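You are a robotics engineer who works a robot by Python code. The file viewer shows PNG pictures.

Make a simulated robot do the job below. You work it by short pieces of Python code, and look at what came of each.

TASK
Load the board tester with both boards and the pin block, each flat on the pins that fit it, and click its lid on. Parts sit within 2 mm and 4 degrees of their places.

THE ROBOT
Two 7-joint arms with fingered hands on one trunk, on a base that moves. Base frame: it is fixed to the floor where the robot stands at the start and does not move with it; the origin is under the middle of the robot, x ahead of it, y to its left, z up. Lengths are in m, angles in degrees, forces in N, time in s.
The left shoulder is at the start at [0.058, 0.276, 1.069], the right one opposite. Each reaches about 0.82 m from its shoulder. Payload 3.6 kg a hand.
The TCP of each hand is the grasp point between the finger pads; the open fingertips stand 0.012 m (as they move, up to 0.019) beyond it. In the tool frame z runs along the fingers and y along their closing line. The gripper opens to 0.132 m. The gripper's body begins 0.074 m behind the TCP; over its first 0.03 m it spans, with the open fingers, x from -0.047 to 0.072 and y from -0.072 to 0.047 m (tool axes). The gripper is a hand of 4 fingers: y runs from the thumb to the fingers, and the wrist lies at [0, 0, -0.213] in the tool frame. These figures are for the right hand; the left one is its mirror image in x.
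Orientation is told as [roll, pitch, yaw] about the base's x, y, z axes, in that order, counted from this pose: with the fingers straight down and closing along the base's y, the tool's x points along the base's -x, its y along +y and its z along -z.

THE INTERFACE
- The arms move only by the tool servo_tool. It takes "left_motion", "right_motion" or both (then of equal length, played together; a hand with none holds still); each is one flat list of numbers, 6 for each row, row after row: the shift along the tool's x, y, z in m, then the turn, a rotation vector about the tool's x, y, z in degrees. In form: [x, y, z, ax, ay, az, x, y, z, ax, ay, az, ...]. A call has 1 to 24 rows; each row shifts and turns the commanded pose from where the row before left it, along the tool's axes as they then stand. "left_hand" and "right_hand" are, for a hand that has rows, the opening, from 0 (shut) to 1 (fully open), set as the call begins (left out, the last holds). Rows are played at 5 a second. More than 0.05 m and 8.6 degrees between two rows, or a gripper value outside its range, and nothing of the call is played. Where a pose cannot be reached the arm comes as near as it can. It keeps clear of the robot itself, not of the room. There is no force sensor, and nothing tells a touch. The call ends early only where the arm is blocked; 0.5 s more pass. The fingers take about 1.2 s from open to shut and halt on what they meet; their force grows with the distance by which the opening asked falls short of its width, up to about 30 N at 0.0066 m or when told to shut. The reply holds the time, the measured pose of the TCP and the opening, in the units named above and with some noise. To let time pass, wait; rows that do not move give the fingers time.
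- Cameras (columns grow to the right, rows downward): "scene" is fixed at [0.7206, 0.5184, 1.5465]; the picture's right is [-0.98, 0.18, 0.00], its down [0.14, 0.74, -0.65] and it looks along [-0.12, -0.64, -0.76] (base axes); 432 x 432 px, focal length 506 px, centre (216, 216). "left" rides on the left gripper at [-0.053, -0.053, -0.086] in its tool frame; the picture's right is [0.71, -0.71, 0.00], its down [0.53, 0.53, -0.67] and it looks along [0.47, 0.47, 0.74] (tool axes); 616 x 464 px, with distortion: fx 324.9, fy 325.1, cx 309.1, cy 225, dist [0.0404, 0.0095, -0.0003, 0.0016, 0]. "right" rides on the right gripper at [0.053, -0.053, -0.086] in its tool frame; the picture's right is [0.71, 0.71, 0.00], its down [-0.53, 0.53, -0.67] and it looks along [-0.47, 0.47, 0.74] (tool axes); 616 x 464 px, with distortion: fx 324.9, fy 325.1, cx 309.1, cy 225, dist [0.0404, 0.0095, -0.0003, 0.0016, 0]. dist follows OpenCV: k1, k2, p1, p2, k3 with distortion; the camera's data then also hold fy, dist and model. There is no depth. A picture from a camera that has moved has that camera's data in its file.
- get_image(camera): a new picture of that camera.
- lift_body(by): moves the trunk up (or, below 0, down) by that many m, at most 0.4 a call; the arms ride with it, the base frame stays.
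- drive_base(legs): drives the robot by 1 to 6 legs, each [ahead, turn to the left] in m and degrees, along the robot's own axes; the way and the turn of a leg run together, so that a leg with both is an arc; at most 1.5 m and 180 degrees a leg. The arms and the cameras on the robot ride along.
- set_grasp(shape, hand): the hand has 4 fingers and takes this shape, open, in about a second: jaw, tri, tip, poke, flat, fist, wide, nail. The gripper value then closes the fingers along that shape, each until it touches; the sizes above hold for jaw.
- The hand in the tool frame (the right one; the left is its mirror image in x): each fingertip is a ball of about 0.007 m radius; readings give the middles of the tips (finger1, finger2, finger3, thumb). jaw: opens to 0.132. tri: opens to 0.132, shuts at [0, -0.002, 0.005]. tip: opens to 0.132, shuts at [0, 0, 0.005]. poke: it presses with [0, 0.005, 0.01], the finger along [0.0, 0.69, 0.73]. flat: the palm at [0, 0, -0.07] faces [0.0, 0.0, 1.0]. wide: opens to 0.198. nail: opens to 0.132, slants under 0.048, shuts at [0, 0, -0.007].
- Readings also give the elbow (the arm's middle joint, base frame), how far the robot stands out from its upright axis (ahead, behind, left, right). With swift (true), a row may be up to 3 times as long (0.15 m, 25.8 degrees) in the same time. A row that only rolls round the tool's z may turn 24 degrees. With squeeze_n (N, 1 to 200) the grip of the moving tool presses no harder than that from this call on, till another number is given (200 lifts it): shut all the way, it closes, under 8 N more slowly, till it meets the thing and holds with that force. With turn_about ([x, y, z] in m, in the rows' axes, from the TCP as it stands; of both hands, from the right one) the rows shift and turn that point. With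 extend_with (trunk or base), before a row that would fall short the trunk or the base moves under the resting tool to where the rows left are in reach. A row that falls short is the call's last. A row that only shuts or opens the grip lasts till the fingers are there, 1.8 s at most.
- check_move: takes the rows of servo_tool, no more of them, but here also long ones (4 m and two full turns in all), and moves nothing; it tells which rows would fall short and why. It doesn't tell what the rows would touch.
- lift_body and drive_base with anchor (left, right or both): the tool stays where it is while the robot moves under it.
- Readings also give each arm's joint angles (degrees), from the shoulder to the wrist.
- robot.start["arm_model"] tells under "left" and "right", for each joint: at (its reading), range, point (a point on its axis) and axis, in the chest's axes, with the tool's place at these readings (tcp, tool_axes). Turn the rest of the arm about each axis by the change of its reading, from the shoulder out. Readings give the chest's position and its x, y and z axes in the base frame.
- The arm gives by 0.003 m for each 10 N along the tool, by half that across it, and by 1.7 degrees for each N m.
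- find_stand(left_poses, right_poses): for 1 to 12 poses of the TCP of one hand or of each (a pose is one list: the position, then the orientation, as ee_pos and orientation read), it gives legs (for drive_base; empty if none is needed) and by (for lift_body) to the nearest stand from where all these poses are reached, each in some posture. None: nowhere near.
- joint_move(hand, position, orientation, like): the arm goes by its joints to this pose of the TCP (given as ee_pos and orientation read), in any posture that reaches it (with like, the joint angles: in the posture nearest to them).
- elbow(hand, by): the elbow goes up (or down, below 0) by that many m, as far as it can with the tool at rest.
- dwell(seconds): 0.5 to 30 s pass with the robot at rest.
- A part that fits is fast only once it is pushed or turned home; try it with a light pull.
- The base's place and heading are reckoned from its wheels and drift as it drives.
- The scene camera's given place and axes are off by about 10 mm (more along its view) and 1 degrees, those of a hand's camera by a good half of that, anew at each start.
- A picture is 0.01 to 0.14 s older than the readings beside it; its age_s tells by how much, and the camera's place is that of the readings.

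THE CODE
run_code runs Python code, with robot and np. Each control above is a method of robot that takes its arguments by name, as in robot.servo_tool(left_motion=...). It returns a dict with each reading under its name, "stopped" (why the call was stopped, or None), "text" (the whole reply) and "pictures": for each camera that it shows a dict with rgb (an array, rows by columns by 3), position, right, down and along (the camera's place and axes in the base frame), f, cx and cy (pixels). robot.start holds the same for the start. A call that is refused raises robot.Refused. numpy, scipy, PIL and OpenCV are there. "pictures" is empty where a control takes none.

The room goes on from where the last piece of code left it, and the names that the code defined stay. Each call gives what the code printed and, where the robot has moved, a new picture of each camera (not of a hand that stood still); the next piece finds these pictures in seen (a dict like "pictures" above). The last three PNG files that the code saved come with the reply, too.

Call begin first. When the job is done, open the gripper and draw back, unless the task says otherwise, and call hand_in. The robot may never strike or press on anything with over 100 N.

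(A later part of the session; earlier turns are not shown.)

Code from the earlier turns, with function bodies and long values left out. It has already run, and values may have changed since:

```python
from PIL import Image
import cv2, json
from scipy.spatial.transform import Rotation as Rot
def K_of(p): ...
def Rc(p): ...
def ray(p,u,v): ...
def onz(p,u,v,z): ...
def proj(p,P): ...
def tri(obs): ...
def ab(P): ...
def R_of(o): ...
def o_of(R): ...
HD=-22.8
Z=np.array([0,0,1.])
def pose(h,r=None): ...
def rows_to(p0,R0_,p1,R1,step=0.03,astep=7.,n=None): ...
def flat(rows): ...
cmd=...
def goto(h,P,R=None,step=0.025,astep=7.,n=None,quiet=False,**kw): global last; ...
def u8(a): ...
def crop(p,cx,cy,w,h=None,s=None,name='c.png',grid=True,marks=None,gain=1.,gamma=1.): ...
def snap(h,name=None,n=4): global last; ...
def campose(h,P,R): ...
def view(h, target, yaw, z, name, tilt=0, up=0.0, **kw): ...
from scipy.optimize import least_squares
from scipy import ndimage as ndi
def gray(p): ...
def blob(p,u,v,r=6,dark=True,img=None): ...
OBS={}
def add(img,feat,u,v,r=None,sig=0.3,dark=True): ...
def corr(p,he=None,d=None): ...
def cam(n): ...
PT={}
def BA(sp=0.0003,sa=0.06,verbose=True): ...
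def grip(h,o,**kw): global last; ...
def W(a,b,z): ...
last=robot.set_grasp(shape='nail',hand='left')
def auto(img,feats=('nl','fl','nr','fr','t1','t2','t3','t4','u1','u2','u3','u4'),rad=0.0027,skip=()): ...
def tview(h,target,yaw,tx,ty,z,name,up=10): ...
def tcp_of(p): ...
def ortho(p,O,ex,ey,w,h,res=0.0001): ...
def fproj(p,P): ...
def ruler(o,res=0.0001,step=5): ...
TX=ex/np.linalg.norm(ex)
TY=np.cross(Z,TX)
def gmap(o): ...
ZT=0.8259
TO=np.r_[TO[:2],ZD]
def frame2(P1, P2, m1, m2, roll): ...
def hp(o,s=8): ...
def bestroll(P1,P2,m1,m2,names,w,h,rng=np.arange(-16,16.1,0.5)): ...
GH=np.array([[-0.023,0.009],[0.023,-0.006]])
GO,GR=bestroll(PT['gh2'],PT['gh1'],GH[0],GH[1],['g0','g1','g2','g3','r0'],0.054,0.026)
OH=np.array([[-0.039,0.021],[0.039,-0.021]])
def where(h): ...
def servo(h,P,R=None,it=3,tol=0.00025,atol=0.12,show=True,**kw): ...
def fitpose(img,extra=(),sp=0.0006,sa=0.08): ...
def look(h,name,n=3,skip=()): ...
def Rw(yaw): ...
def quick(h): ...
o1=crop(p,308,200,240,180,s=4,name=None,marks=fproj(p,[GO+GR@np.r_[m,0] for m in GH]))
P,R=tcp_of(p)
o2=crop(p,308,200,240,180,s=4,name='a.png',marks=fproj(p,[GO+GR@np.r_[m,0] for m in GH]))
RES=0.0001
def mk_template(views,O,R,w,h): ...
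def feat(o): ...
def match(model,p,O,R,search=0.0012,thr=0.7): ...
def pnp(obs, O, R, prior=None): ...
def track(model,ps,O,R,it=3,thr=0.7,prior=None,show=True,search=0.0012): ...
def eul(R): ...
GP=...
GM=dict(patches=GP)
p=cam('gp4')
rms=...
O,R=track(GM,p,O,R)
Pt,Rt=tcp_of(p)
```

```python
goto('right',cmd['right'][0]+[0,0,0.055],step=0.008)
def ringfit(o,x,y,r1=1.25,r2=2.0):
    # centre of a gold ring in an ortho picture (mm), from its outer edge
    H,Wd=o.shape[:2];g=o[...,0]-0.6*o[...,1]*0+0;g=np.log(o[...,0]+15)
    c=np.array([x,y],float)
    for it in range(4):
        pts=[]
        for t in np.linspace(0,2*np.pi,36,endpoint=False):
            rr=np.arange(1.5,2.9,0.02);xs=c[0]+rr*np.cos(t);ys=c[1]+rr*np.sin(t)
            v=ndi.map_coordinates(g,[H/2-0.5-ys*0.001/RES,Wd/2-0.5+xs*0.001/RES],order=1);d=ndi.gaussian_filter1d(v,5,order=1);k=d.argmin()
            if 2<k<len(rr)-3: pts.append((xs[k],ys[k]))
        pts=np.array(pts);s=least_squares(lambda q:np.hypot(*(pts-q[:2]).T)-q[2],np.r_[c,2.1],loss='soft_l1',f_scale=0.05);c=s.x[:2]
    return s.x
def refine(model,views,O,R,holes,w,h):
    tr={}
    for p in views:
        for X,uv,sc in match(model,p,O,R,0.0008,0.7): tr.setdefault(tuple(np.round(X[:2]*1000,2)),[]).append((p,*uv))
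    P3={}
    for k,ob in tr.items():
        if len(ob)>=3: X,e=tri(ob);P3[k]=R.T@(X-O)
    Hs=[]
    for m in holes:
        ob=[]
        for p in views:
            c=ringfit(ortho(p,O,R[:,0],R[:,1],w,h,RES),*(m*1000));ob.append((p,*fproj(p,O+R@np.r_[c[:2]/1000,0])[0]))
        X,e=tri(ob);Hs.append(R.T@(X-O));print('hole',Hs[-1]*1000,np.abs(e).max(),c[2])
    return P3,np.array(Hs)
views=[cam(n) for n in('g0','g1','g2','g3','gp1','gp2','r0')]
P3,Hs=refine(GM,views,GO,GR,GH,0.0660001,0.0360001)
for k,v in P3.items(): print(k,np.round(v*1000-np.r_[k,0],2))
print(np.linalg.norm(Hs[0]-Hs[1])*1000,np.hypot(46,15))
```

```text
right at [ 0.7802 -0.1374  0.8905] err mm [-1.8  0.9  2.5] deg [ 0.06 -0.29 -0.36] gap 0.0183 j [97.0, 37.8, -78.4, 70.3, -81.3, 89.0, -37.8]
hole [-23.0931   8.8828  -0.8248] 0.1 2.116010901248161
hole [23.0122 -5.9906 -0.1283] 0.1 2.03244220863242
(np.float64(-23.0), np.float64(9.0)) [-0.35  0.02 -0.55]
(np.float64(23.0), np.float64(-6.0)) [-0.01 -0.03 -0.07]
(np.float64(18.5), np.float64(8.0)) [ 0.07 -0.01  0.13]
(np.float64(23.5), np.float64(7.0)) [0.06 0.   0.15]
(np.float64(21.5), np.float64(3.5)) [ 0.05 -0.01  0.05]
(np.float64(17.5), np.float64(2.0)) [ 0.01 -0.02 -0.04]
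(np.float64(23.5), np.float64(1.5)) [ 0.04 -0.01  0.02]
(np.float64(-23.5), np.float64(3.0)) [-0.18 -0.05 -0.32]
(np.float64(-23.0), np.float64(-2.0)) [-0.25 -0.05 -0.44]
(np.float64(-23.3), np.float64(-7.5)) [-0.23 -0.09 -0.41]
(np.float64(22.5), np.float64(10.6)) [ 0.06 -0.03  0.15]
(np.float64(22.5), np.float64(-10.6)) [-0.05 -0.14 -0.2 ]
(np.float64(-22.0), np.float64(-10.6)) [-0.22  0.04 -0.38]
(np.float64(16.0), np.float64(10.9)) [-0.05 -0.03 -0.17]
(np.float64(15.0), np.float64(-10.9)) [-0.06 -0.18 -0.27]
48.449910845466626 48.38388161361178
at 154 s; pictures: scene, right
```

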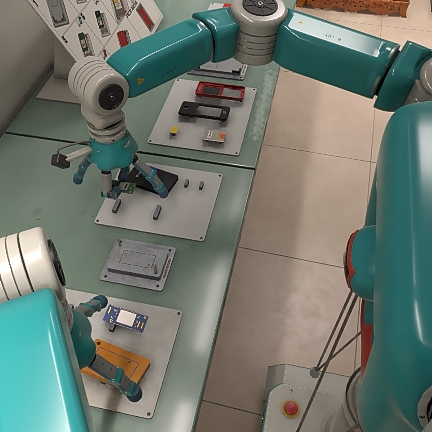

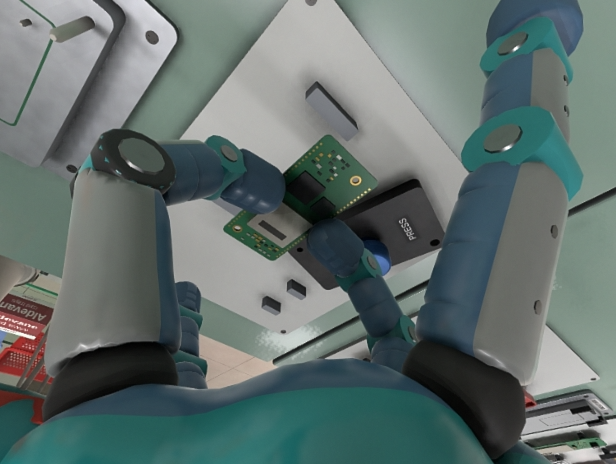

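```python
def reframe(P3,Hs,O,R,holes,flatkeys):
    pts=np.array([P3[k] for k in P3 if tuple(map(float,k)) in flatkeys]+list(Hs))
    co=np.linalg.lstsq(np.c_[pts[:,:2],np.ones(len(pts))],pts[:,2],rcond=None)[0]
    n=np.array([-co[0],-co[1],1]);n/=np.linalg.norm(n)
    u=Hs[1]-Hs[0];u-=n*(u@n);u/=np.linalg.norm(u);a=np.arctan2(*(holes[1]-holes[0])[::-1])
    R2=np.stack([u,np.cross(n,u),n],1)@Rot.from_euler('z',-a).as_matrix()
    O2=Hs.mean(0)-R2@np.r_[holes.mean(0),0]
    return O+R@O2,R@R2
flatk=[(22.5,10.6),(22.5,-10.6),(-22.,-10.6),(16.,10.9),(15.,-10.9)]
GO,GR=reframe(P3,Hs,GO,GR,GH,flatk);print(GO,eul(GR))
GM['T']=mk_template([cam(n) for n in('g0','g1','g2','gp1','gp2')],GO,GR,0.0660001,0.0360001);GM['F']=feat(GM['T'])
P3,Hs=refine(GM,views,GO,GR,GH,0.0660001,0.0360001)
for k,v in P3.items(): print(tuple(map(float,k)),np.round(v*1000-np.r_[k,0],2),end='; ')
GM['P3']={tuple(map(float,k)):v for k,v in P3.items()}
def track(model,ps,O,R,it=3,thr=0.7,prior=None,show=True,search=0.0012):
    ps=ps if isinstance(ps,list) else [ps]
    for k in range(it):
        obs=[]
        for p in ps:
            m=match(model,p,O,R,search if k==0 else 0.0008,thr)
            if m: obs.append((p,np.array([model.get('P3',{}).get(tuple(map(float,np.round(a[0][:2]*1000,2))),a[0]) for a in m]),np.array([a[1] for a in m])))
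        if sum(len(o[1]) for o in obs)<3: print('track lost');return O,R
        O,R,rms,sd=pnp(obs,O,R,prior)
    if show: print('n',[len(o[1]) for o in obs],'rms',round(rms,2),'sd mm',np.round(sd[:3]*1000,2),'deg',np.round(np.degrees(sd[3:]),2))
    return O,R
INH={}
def inhand(h,model,p,**kw):
    Pt,Rt=tcp_of(p);t,Rr=INH[h]
    O,R=track(model,p,Pt+Rt@t,Rt@Rr,**kw);INH[h]=(Rt.T@(O-Pt),Rt.T@R)
    print('in tool',np.round(INH[h][0]*1000,2),np.round(eul(INH[h][1]),2),'| tester frame',np.round(tf(O)*1000,2),np.round(eul(TR.T@R),2))
    return O,R
TR=np.stack([TX,TY,Z],1)
def tf(P): return (np.asarray(P)-TO)@TR
INH['right']=(np.array([-0.143,-1.9,-4.46])/1000,Rot.from_euler('xyz',[180,0,0],degrees=True).as_matrix())
print();inhand('right',GM,cam('gp4'))
def place_pose(h,O,R):
    t,Rr=INH[h];Rt=R@Rr.T;return O-Rt@t,Rt
Pg,Rg=place_pose('right',TO+[0,0,0.055],TR)
goto('right',Pg+(cmd['right'][0]-where('right')[0]),Rg@where('right')[1].T@cmd['right'][1],step=0.02)
p=look('right','gq0');O,R=inhand('right',GM,p)
crop(p,308,180,440,360,s=3,name='a.png',marks=fproj(p,[PT[f] for f in('pn','pf','Pn','Pf','nl','fl','fr','nr')]))
```

```text
[ 0.7806 -0.1375  0.8323] [  0.4167 -12.229  -22.3752]
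hole [-23.0286   9.0079  -0.079 ] 0.2 2.1199823538312286
hole [23.0324 -6.0106  0.1052] 0.1 2.0438069871549924
(-23.0, 9.0) [0.05 0.03 0.06]; (23.0, -6.0) [0.06 0.04 0.13]; (18.5, 8.0) [0.18 0.09 0.36]; (23.5, 7.0) [0.16 0.09 0.32]; (21.5, 3.5) [0.13 0.08 0.25]; (17.5, 2.0) [0.12 0.09 0.22]; (23.5, 1.5) [0.11 0.06 0.21]; (-23.5, 3.0) [0.38 0.13 0.41]; (-23.0, -2.0) [0.25 0.09 0.26]; (-23.3, -7.5) [0.26 0.12 0.26]; (22.5, 10.6) [0.14 0.04 0.29]; (22.5, -10.6) [0.02 0.02 0.07]; (-22.0, -10.6) [0.26 0.18 0.26]; (16.0, 10.9) [ 0.04 -0.01  0.09]; (15.0, -10.9) [0.03 0.   0.07]; 
n [14] rms 0.08 sd mm [0.14 0.06 0.2 ] deg [0.27 0.21 0.09]
in tool [-0.26 -1.75 -3.92] [179.58   0.19  -0.33] | tester frame [  62.45 -108.84    0.51] [-0.4  -0.28  0.15]
right at [ 0.765  -0.0132  0.8884] err mm [-1.5  0.7  1.1] deg [-0.03 -0.05 -0.03] gap 0.0183 j [101.1, 27.3, -79.1, 75.7, -79.7, 87.3, -21.5]
gq0 pose corr [ 0.38 -0.44  0.68] [ 0.    0.01 -0.01] res 0.25 ['nl', 'fr', 't3', 't4', 'u2']
n [14] rms 0.12 sd mm [0.14 0.06 0.2 ] deg [0.28 0.21 0.09]
in tool [-0.18 -1.8  -4.06] [179.68   0.31  -0.39] | tester frame [ 0.2   0.39 54.92] [-0.13  0.07  0.25]
at 157 s; pictures: scene, right, a.png
```

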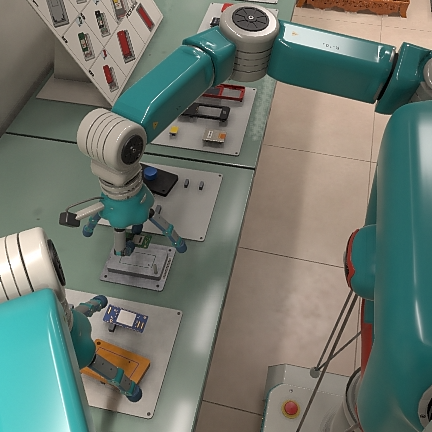

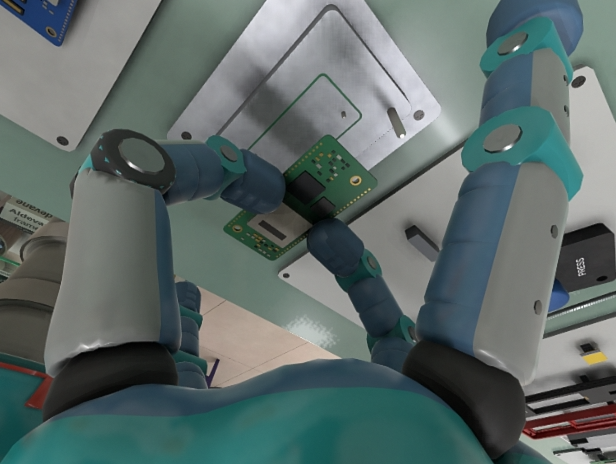

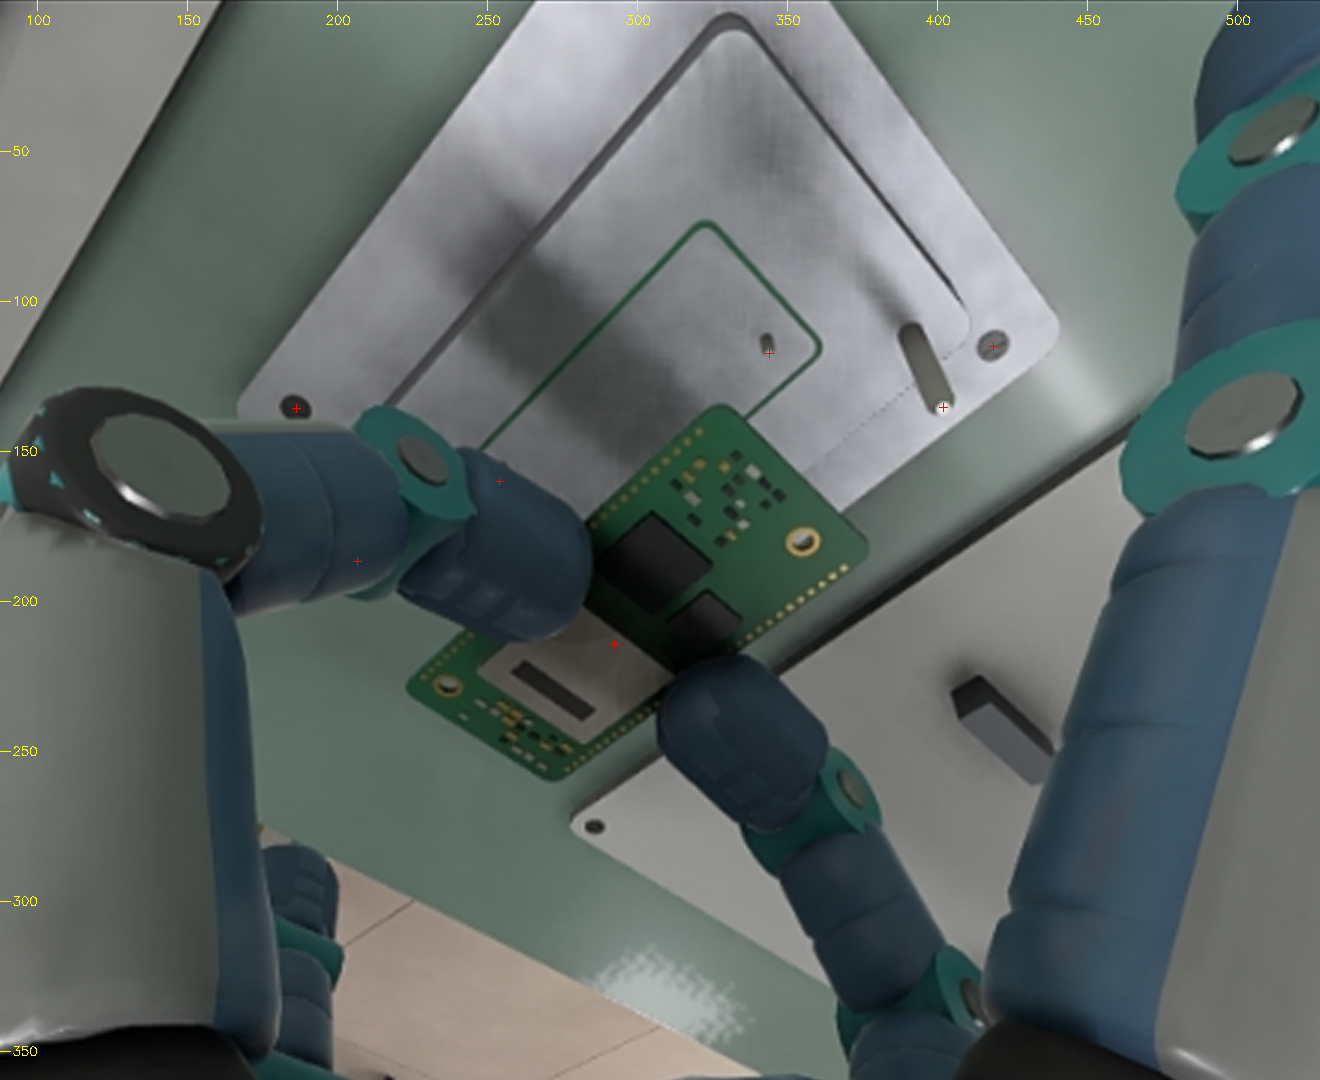

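```python
TM=dict(patches=[(27,12,3,3),(-27,12,3,3),(27,-12,3,3),(-27,-12,3,3)])
TM['T']=mk_template([cam(n) for n in('t0','t1','t2','t3','t4')],TO,TR,0.0700001,0.0400001);TM['F']=feat(TM['T'])
def look2(h,name,model=None,MO=None,MR=None,n=3,skip=(),thr=0.8):
    p=look(h,name,n,skip)
    if model is not None:
        m=match(model,p,MO,MR,0.001,thr)
        for k,(X,uv,sc) in enumerate(m):
            key='m%s_%d_%d'%(model.get('name','T'),round(X[0]*1000),round(X[1]*1000));PT[key]=MO+MR@X;OBS[(name,key)]=(uv,0.3)
        if m: fitpose(name)
    return cam(name)
def shift(h,d_mm,rot=(0,0,0),about=None,**kw):
    # shift in tester axes (mm) and small turn (deg, tester axes) about a point
    P,R=cmd[h];dR=Rot.from_rotvec(TR@np.radians(rot)).as_matrix()
    if about is not None: P=about+dR@(P-about)
    kw.setdefault('quiet',True)
    return goto(h,P+TR@np.array(d_mm)/1000,dR@R,**kw)
shift('right',[-0.2,-0.4,-45.5],[0,0,-0.25],step=0.008)
p=look2('right','gq1',TM,TO,TR);O,R=inhand('right',GM,p)
def holes_err(O,R,holes,pins): return np.round(np.array([tf(O+R@np.r_[m,0])-np.r_[q,0] for m,q in zip(holes,pins)])*1000,2)
print(holes_err(O,R,GH,GH))
crop(p,308,190,280,220,s=5,name='a.png',marks=fproj(p,[PT[f] for f in('pn','pf','Pn','Pf','nl','fl','fr','nr')]))
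Image.fromarray(ruler(TM['T'])).resize((1400,800)).save('b.png')
```

```text
gq1 pose corr [0.74 0.36 0.65] [-0.02 -0.02 -0.06] res 0.62 ['nr', 'fr', 't3']
gq1 pose corr [0.84 0.31 0.7 ] [-0.   -0.01 -0.07] res 0.66 ['nr', 'fr', 't3', 'mT_27_12', 'mT_-27_12', 'mT_27_-12']
n [14] rms 0.12 sd mm [0.14 0.06 0.2 ] deg [0.28 0.21 0.09]
in tool [-0.19 -1.78 -4.04] [179.59   0.28  -0.38] | tester frame [0.22 0.22 9.79] [-0.19  0.09  0.18]
[[0.19 0.14 9.79]
 [0.24 0.29 9.77]]
at 160 s; pictures: scene, right, a.png, b.png
```

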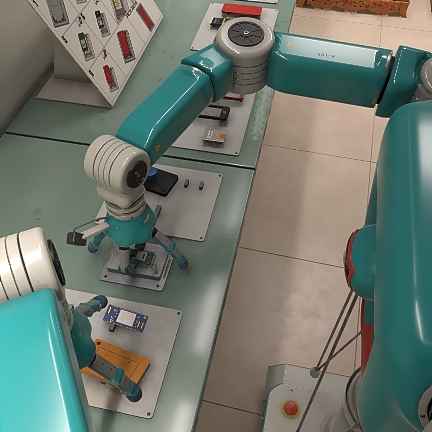

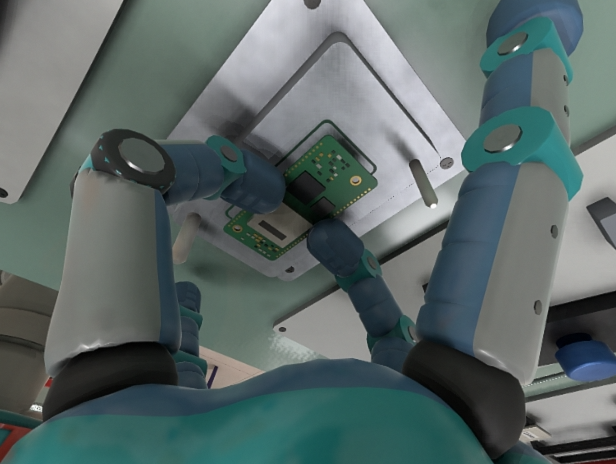

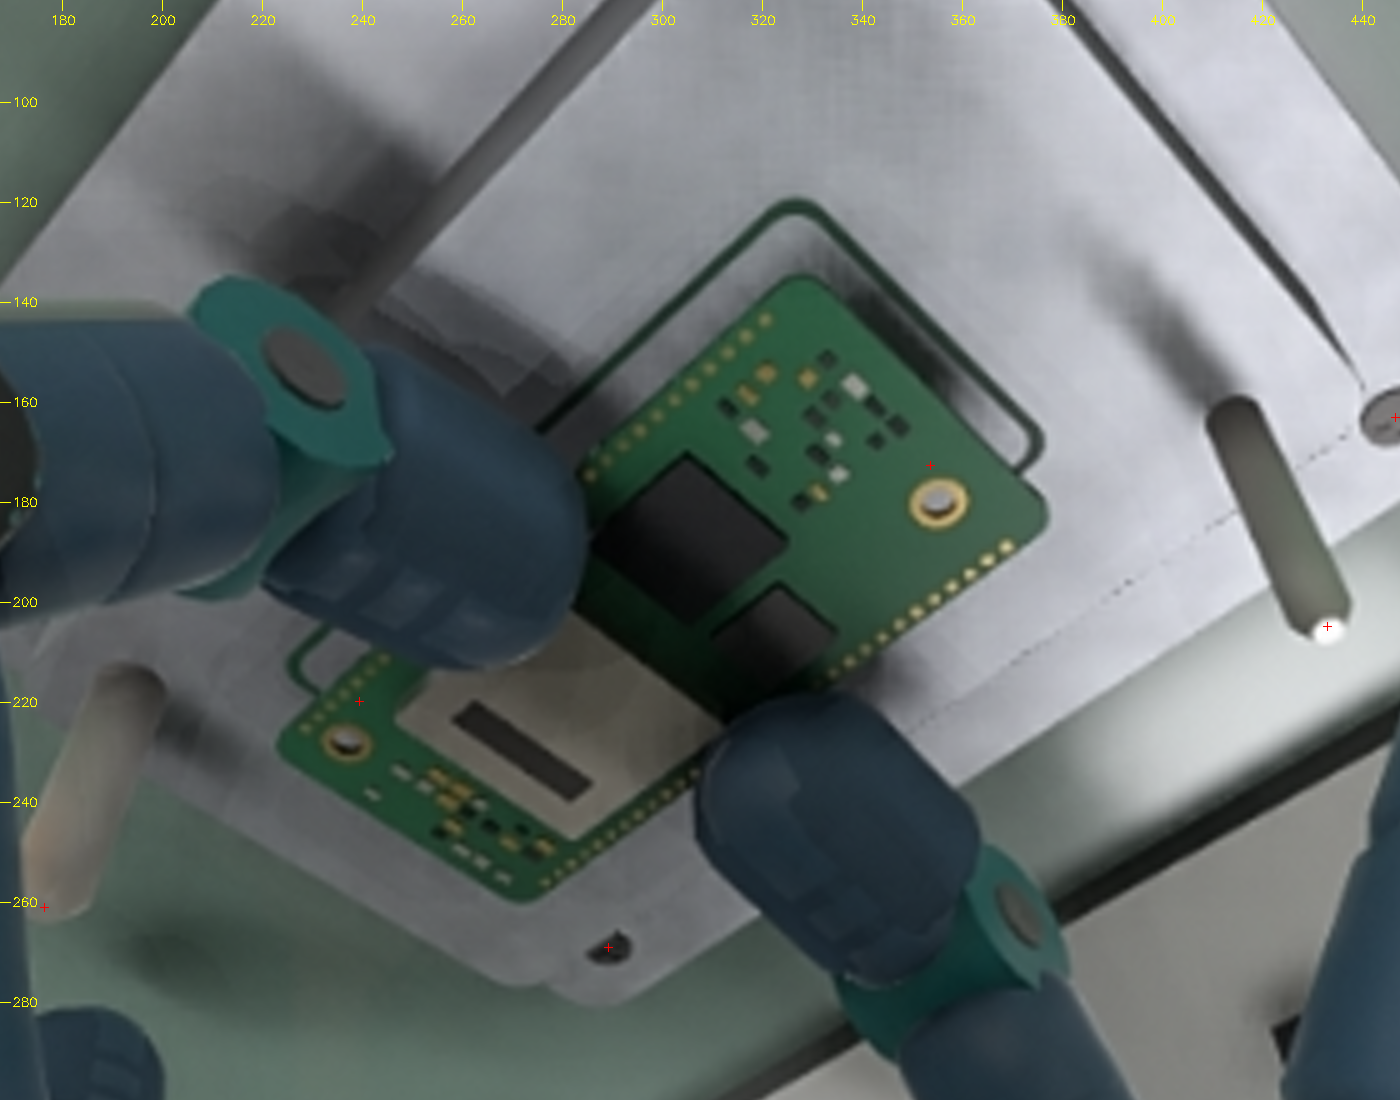

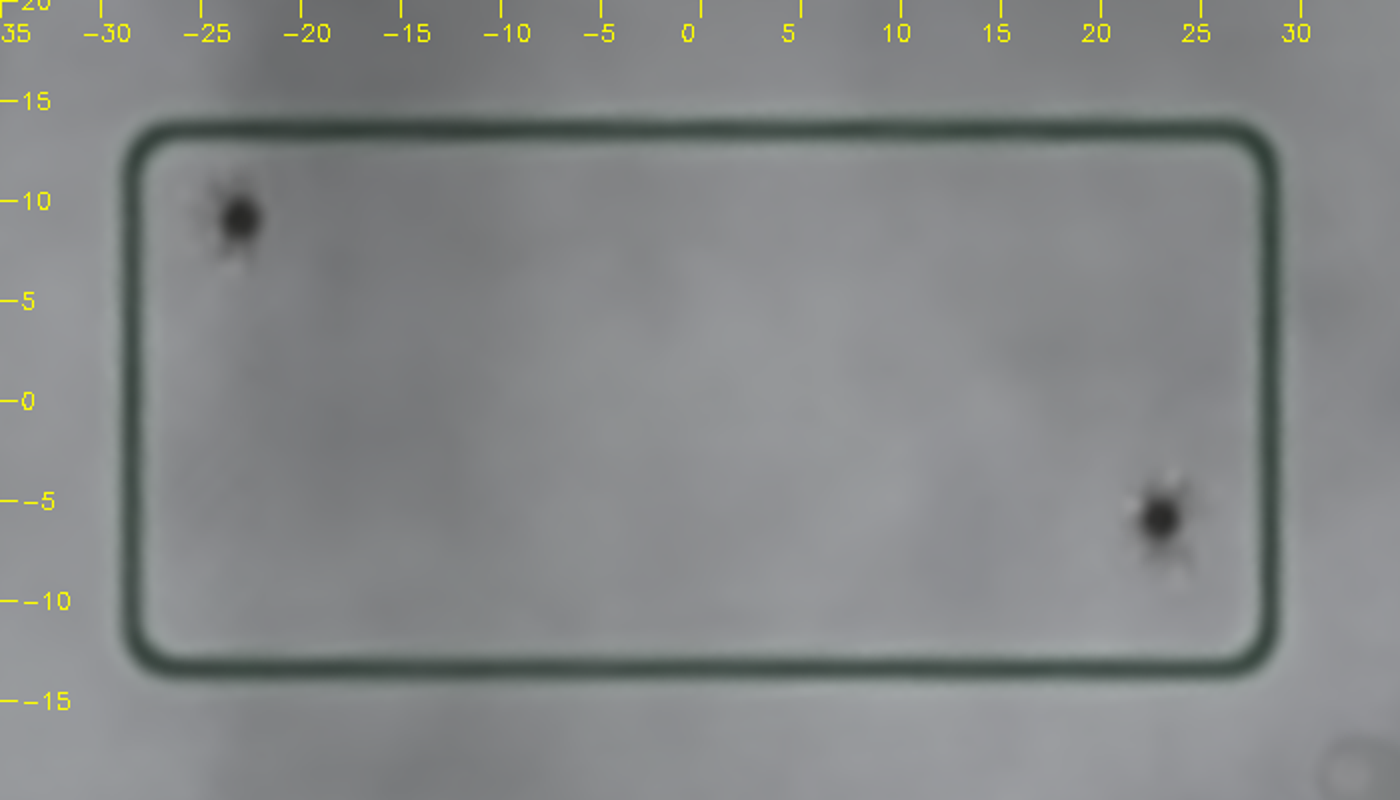

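```python
shift('right',[-0.15,-0.15,-3.0],[0,0,0],n=3)
p=look2('right','gq2',TM,TO,TR,skip=('nr',));O,R=inhand('right',GM,p)
print(holes_err(O,R,GH,GH))
crop(p,308,190,200,160,s=6,name='a.png',marks=fproj(p,[PT[f] for f in('pn','pf')]))
```

```text
gq2 pose corr [ 0.41 -0.58 -1.06] [-0.   -0.08  0.03] res 0.18 ['fr', 't3']
gq2 pose corr [ 0.54 -0.66 -1.21] [-0.02 -0.05 -0.  ] res 0.19 ['fr', 't3', 'mT_27_12', 'mT_-27_12']
n [14] rms 0.11 sd mm [0.14 0.06 0.2 ] deg [0.27 0.22 0.09]
in tool [-0.21 -1.75 -3.99] [179.53   0.26  -0.37] | tester frame [ 0.   -0.11  7.39] [-0.25  0.11  0.21]
[[-0.03 -0.19  7.4 ]
 [ 0.02 -0.03  7.37]]
at 163 s; pictures: scene, a.png
```

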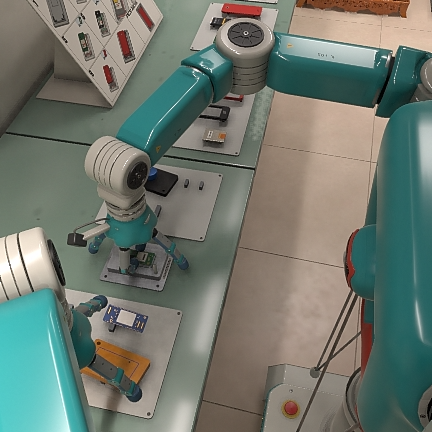

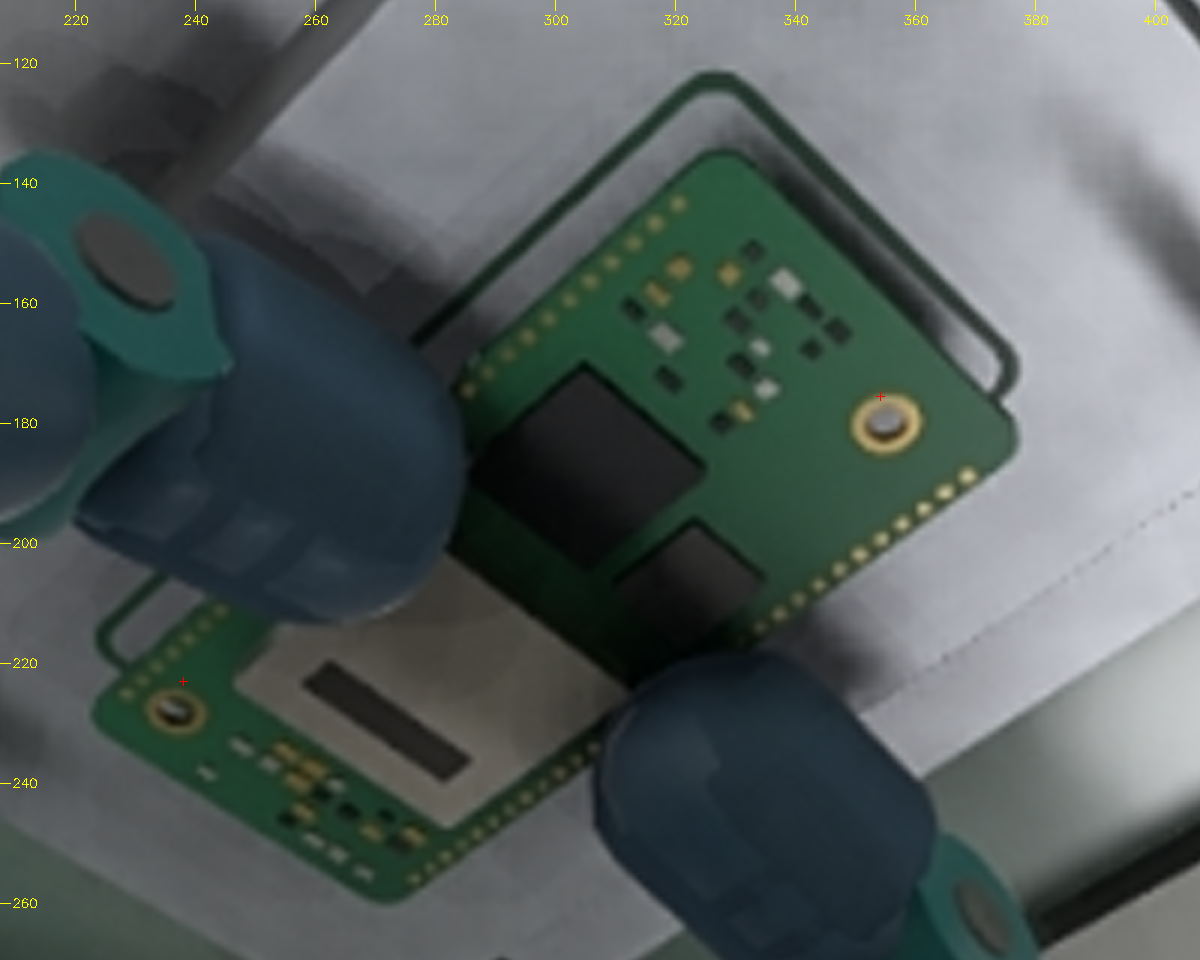

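```python
oo=[]
for k,dz in enumerate((-2.0,-2.0)):
    shift('right',[0,0,dz],n=2)
    p=look2('right','gq3_%d'%k,TM,TO,TR,skip=('nr',));O,R=inhand('right',GM,p)
    print(holes_err(O,R,GH,GH),'cmd z',tf(cmd['right'][0])[2]*1000,'tcp z',tf(tcp_of(p)[0])[2]*1000)
    oo.append(crop(p,300,195,180,140,s=6,name=None))
Image.fromarray(np.vstack(oo)).save('a.png')
```

```text
gq3_0 pose corr [-0.12 -0.48 -0.22] [-0.02 -0.05 -0.01] res 0.18 ['fr', 't3']
gq3_0 pose corr [ 0.   -0.59 -0.36] [-0.02 -0.02 -0.05] res 0.22 ['fr', 't3', 'mT_27_12']
n [15] rms 0.09 sd mm [0.13 0.06 0.18] deg [0.25 0.2  0.08]
in tool [-0.21 -1.77 -4.01] [179.42   0.37  -0.39] | tester frame [-0.27 -0.37  4.79] [-0.38 -0.02  0.26]
[[-0.31 -0.47  4.72]
 [-0.25 -0.26  4.83]] cmd z -0.994109706191626 tcp z 0.774670768132868
gq3_1 pose corr [ 1.11 -0.06  0.07] [-0.   -0.04 -0.02] res 0.14 ['fr', 't3']
n [14] rms 0.1 sd mm [0.14 0.06 0.2 ] deg [0.29 0.21 0.09]
in tool [-0.17 -1.88 -4.07] [179.47   0.38  -0.41] | tester frame [ 0.16 -0.44  2.77] [-0.37  0.02  0.3 ]
[[ 0.11 -0.56  2.72]
 [ 0.19 -0.32  2.8 ]] cmd z -2.9941097061916278 tcp z -1.3141220186289049
at 167 s; pictures: scene, right, a.png
```

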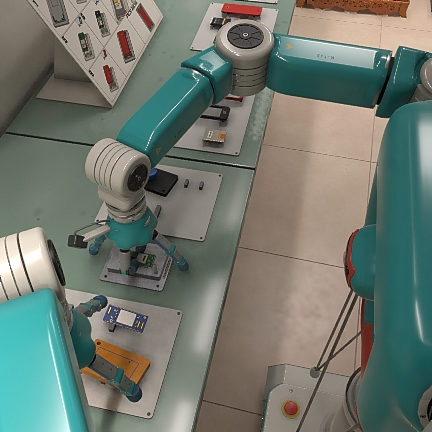

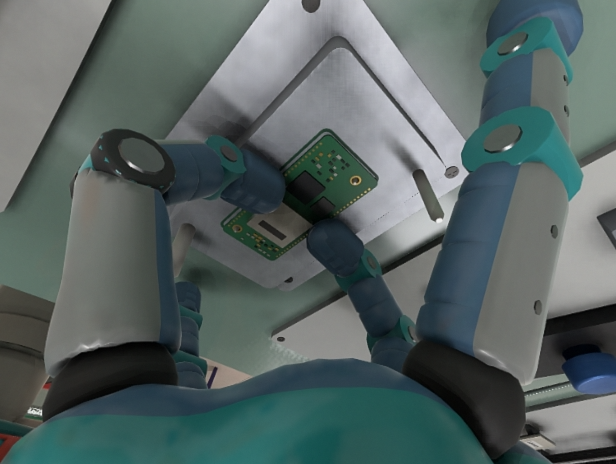

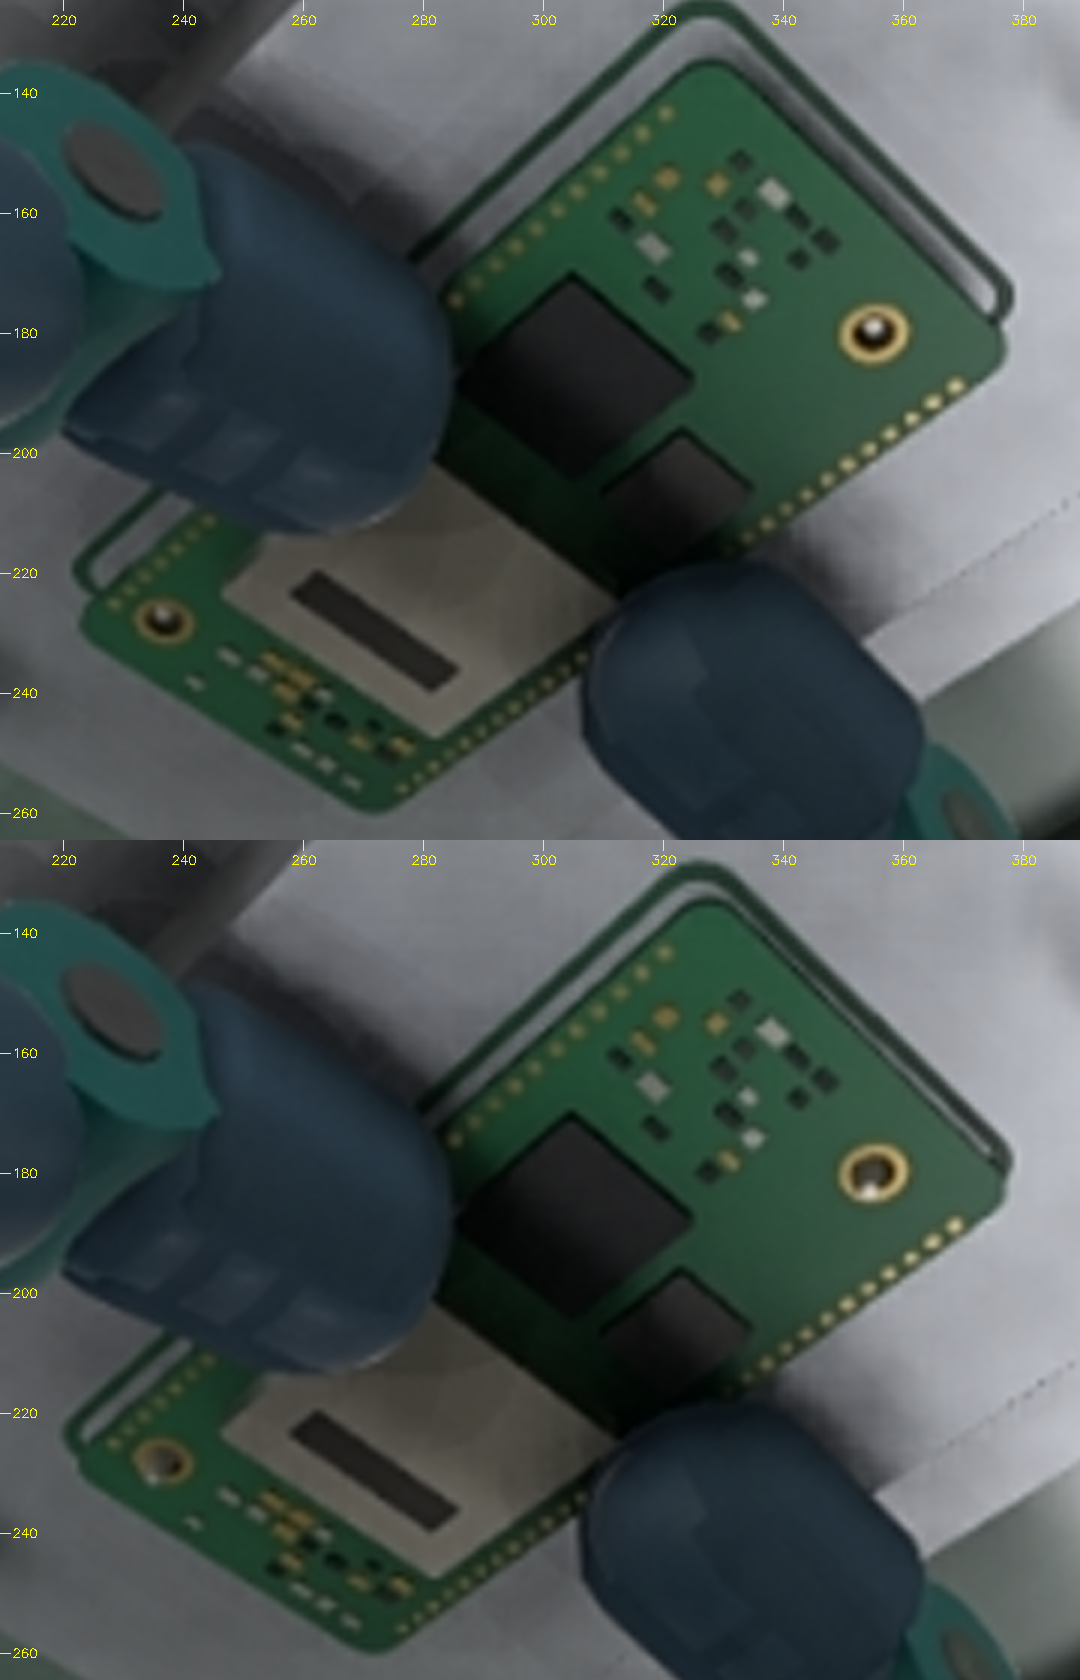

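```python
shift('right',[0,0.3,-1.0],n=2)
p=look2('right','gq4',TM,TO,TR,skip=('nr',));O,R=inhand('right',GM,p)
print(holes_err(O,R,GH,GH),'cmd z',tf(cmd['right'][0])[2]*1000,'tcp z',tf(tcp_of(p)[0])[2]*1000)
o1=crop(p,300,195,180,140,s=6,name=None)
grip('right',0.28)
p=look2('right','gq5',TM,TO,TR,skip=('nr',));O,R=track(GM,p,O,R);print(tf(O)*1000,eul(TR.T@R),p['tips'])
o2=crop(p,300,195,180,140,s=6,name=None)
Image.fromarray(np.vstack([o1,o2])).save('a.png')
```

```text
gq4 pose corr [-0.34  0.56 -0.28] [ 0.02 -0.01 -0.03] res 0.05 ['fr', 't3']
n [14] rms 0.09 sd mm [0.14 0.06 0.2 ] deg [0.27 0.21 0.08]
in tool [-0.21 -1.78 -4.  ] [179.49   0.28  -0.36] | tester frame [-0.26  0.03  1.67] [-0.27  0.17  0.16]
[[-0.28 -0.03  1.69]
 [-0.24  0.1   1.63]] cmd z -3.9941097061916286 tcp z -2.3414552625454776
gap 0.0377 [[0.094, 0.0002, -0.0071], [0.0004, 0.0249, -0.007], [-0.0956, 0.0003, -0.0095], [-0.0005, -0.0262, -0.0074]] None
gq5 pose corr [-0.03  0.33 -0.25] [-0.02 -0.03 -0.04] res 0.25 ['nl', 'fr', 't3']
n [13] rms 0.06 sd mm [0.15 0.07 0.22] deg [0.28 0.22 0.09]
[-0.1278  0.228   0.9001] [ 0.4333 -0.3301  0.1355] [[ 0.0938  0.     -0.007 ]
 [ 0.0004  0.0249 -0.007 ]
 [-0.0956  0.0003 -0.0095]
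 [-0.0005 -0.0262 -0.0074]]
at 172 s; pictures: scene, right, a.png
```

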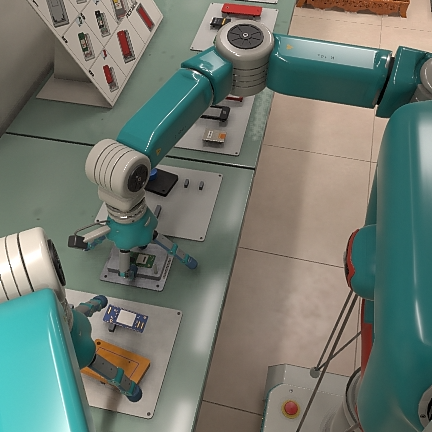

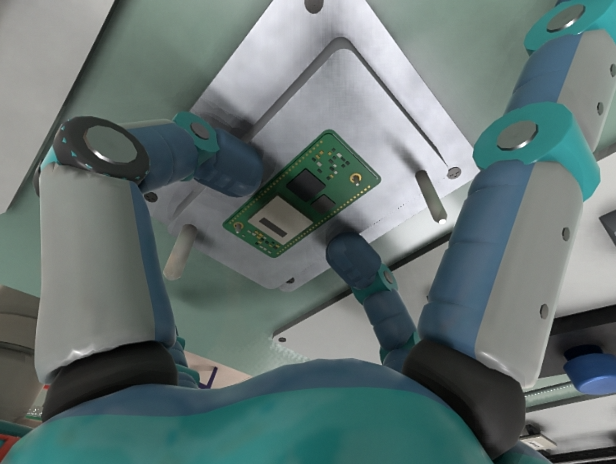

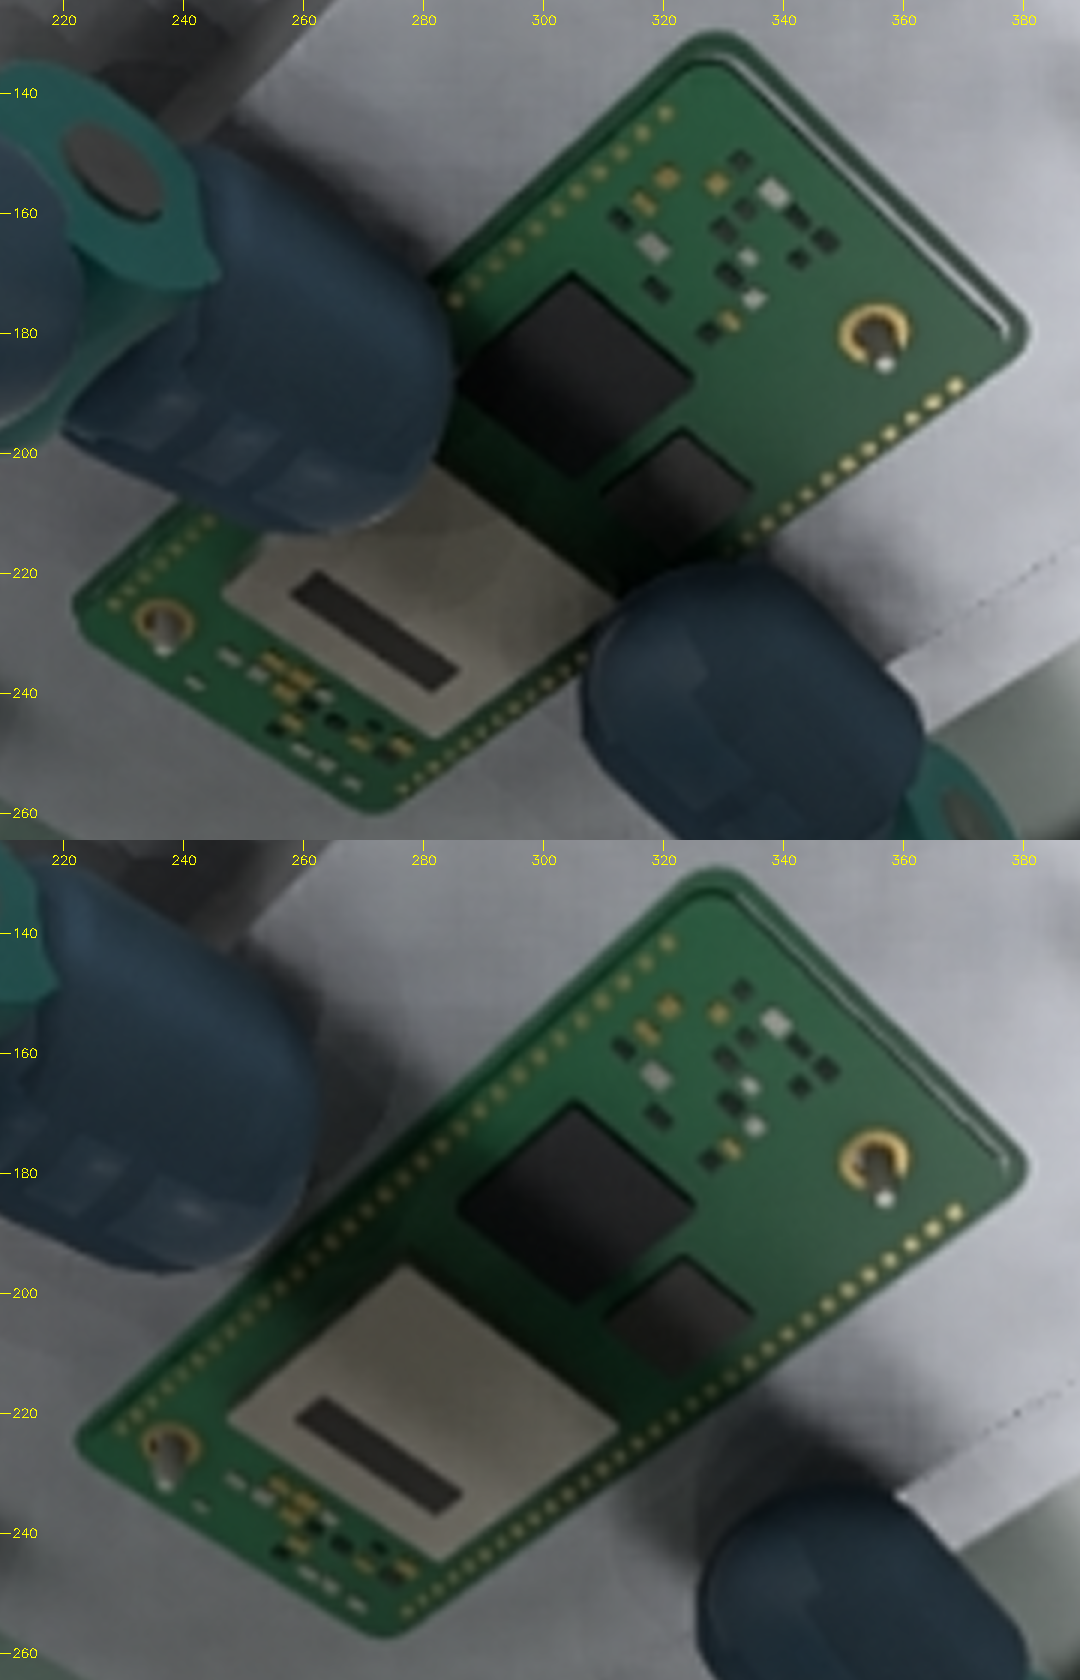

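```python
shift('right',[0,0,60],step=0.012)
p=look2('right','gq6');O,R=track(GM,p,TO+[0,0,0.001],TR);print(tf(O)*1000,eul(TR.T@R))
goto('right',W(0.68,0.02,0.98),Rw(HD+135),quiet=True)
last=robot.set_grasp(shape='jaw',hand='left');print(last['left_fingertips'])
OO,OR=bestroll(PT['oB'],PT['oS'],OH[0],OH[1],['b0','b1','b2','b3','b4'],0.08,0.044,np.arange(-13,-9,0.25));print(OO,eul(OR))
FL=np.diag([-1.,1,-1])
Ro=OR@FL   # tool z into the block, tool y along block y
print(o_of(Ro))
Pre=OO+OR[:,2]*0.06
chk=robot.check_move(left_motion=flat(rows_to(*cmd['left'],Pre,Ro,n=6)+rows_to(Pre,Ro,OO,Ro,n=3)));print(chk['text'])
goto('left',Pre,Ro)
p=look('left','op0')
crop(p,308,200,500,400,s=2,name='a.png',marks=fproj(p,[PT['oB'],PT['oS']]))
```

```text
gq6 pose corr [0.09 0.03 0.18] [-0.    0.   -0.02] res 0.09 ['nr', 'fr', 't3']
n [14] rms 0.07 sd mm [0.2  0.09 0.47] deg [0.5  0.45 0.12]
[-0.1918  0.0494  0.8161] [ 0.4512 -0.4312  0.1697]
[[-0.0744, -0.0005, 0.0054], [-0.0007, 0.0732, 0.0053], [0.0737, -0.0004, 0.0046], [-0.0009, -0.0724, 0.0048]]
roll -11.0 0.79658264
[0.815  0.173  0.8414] [-12.4607  -0.0214 147.0594]
[-12.4607  -0.0214 147.0594]
every row is in reach
left fingertips at the last pose, as now bent (base frame): [[0.753, 0.215, 0.838], [0.776, 0.115, 0.823], [0.877, 0.134, 0.838], [0.854, 0.234, 0.854]]
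left at [0.8074 0.1634 0.9013] err mm [-0.6  1.2  1.4] deg [-0.12 -0.07  0.34] gap 0.1311 j [107.9, 45.6, -91.6, 97.7, -78.1, 87.9, 151.2]
op0 pose corr [-0.17 -1.13  0.05] [-0.04 -0.03 -0.02] res 0.13 ['fl', 't3', 'u1']
at 183 s; pictures: scene, right, left, a.png
```

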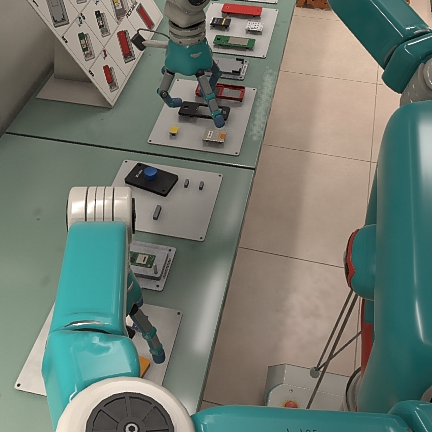

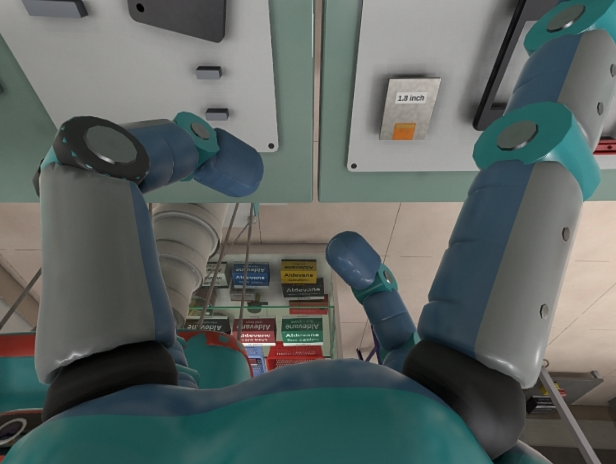

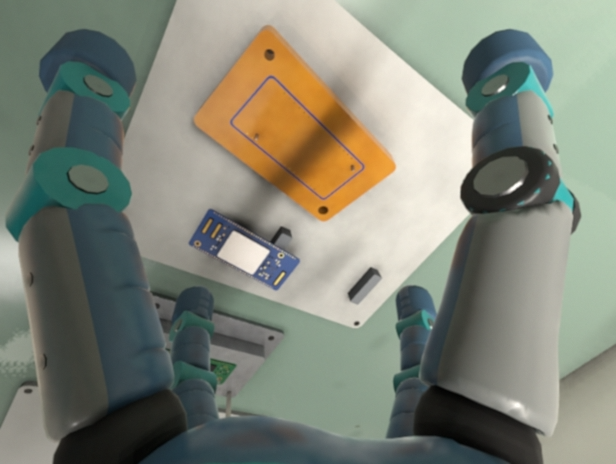

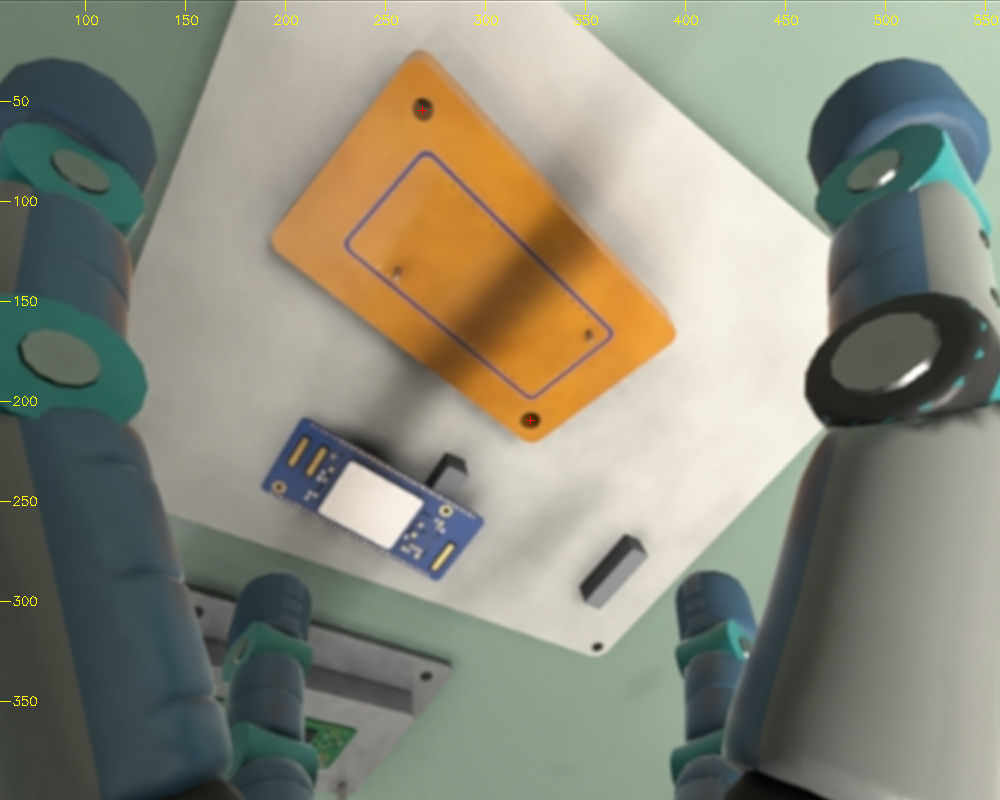

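```python
p=cam('b3')
for z in (ZT,ZT+0.008,ZT+0.012):
    print(z,[np.round(OR.T@(onz(p,u,v,z)-OO)*1000,1) for u,v in[(277.5,32),(287.5,28.5)]])
# thickness: bottom edge of the high side in b3
for t in (0.008,0.009,0.010): print(t,fproj(p,[OO+OR@np.array([x,-0.028,-t]) for x in(-0.03,0,0.03)]))
OP=[(-39,21,5,5),(39,-21,4.5,4.5),(31.5,13.5,4,4),(-31.5,13.5,3.5,3.5),(31.5,-13.5,3.5,3.5),(-32.5,-14.5,3,3)]
OM=dict(patches=OP,name='O');OM['T']=mk_template([cam(n) for n in('b0','b1','b2','b3','b4','op0')],OO,OR,0.1040001,0.0660001);OM['F']=feat(OM['T'])
for n in('b0','b1','b2','b3','b4','op0'):
    O,R=track(OM,cam(n),OO,OR);print(n,(O-OO)*1000,eul(R))
Image.fromarray(ruler(OM['T'])).save('b.png')
crop(p,275,60,230,110,s=6,name='c.png',marks=fproj(p,[OO+OR@np.array([x,-0.028,-t]) for x in(-0.03,0,0.03) for t in(0,0.008,0.01)]))
last=robot.set_grasp(shape='tip',hand='left')
grip('left',0.52)
p=look('left','op1');print(p['tips'])
```

```text
0.8259 [array([ -1.2, -24.1, -21.2]), array([ -6.4, -25.1, -21.4])]
0.8339 [array([ -1.9, -27.4, -13.7]), array([ -6.9, -28.3, -13.9])]
0.8379 [array([ -2.3, -29. , -10. ]), array([ -7.1, -29.9, -10.2])]
0.008 [[337.1755  30.0268]
 [272.8809  36.8452]
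 [209.6589  42.8794]]
0.009 [[337.0079  28.9845]
 [272.947   35.7903]
 [209.952   41.8129]]
0.01 [[336.8416  27.9495]
 [273.0125  34.7427]
 [210.2429  40.7538]]
n [6] rms 0.09 sd mm [0.2  0.17 0.33] deg [0.43 0.48 0.29]
b0 [ 0.0318  0.075  -0.0856] [-12.1802   0.1941 146.886 ]
n [6] rms 0.04 sd mm [0.09 0.42 0.54] deg [0.45 0.41 0.22]
b1 [ 0.0014 -0.38    0.5958] [-12.2274   0.1745 147.0259]
n [6] rms 0.05 sd mm [0.21 0.18 0.46] deg [0.33 0.36 0.09]
b2 [-0.2189  0.1016 -0.4709] [-12.5256  -0.1723 147.018 ]
n [6] rms 0.05 sd mm [0.08 0.06 0.2 ] deg [0.28 0.34 0.11]
b3 [-0.0602 -0.1046 -0.1857] [-12.2861  -0.0241 147.0487]
n [6] rms 0.17 sd mm [0.19 0.14 0.51] deg [0.39 0.35 0.08]
b4 [-0.1533  0.0332  0.4216] [-12.4642  -0.5146 147.0636]
n [6] rms 0.07 sd mm [0.07 0.1  0.41] deg [0.37 0.34 0.06]
op0 [0.0043 0.2443 0.5009] [-12.2017  -0.2536 147.046 ]
gap 0.0684 [[-0.095, 0.0001, -0.0096], [0.0002, 0.0411, 0.005], [0.0942, 0.0002, -0.0095], [-0.0005, -0.0411, 0.0048]] None
op1 pose corr [-0.07 -1.17  0.11] [ 0.01 -0.02 -0.08] res 1.28 ['nl', 'fl', 'fr', 'u1']
[[-0.095   0.0001 -0.0096]
 [ 0.0002  0.0411  0.005 ]
 [ 0.0942  0.0002 -0.0095]
 [-0.0005 -0.0411  0.0048]]
at 188 s; pictures: scene, left, b.png, c.png
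```

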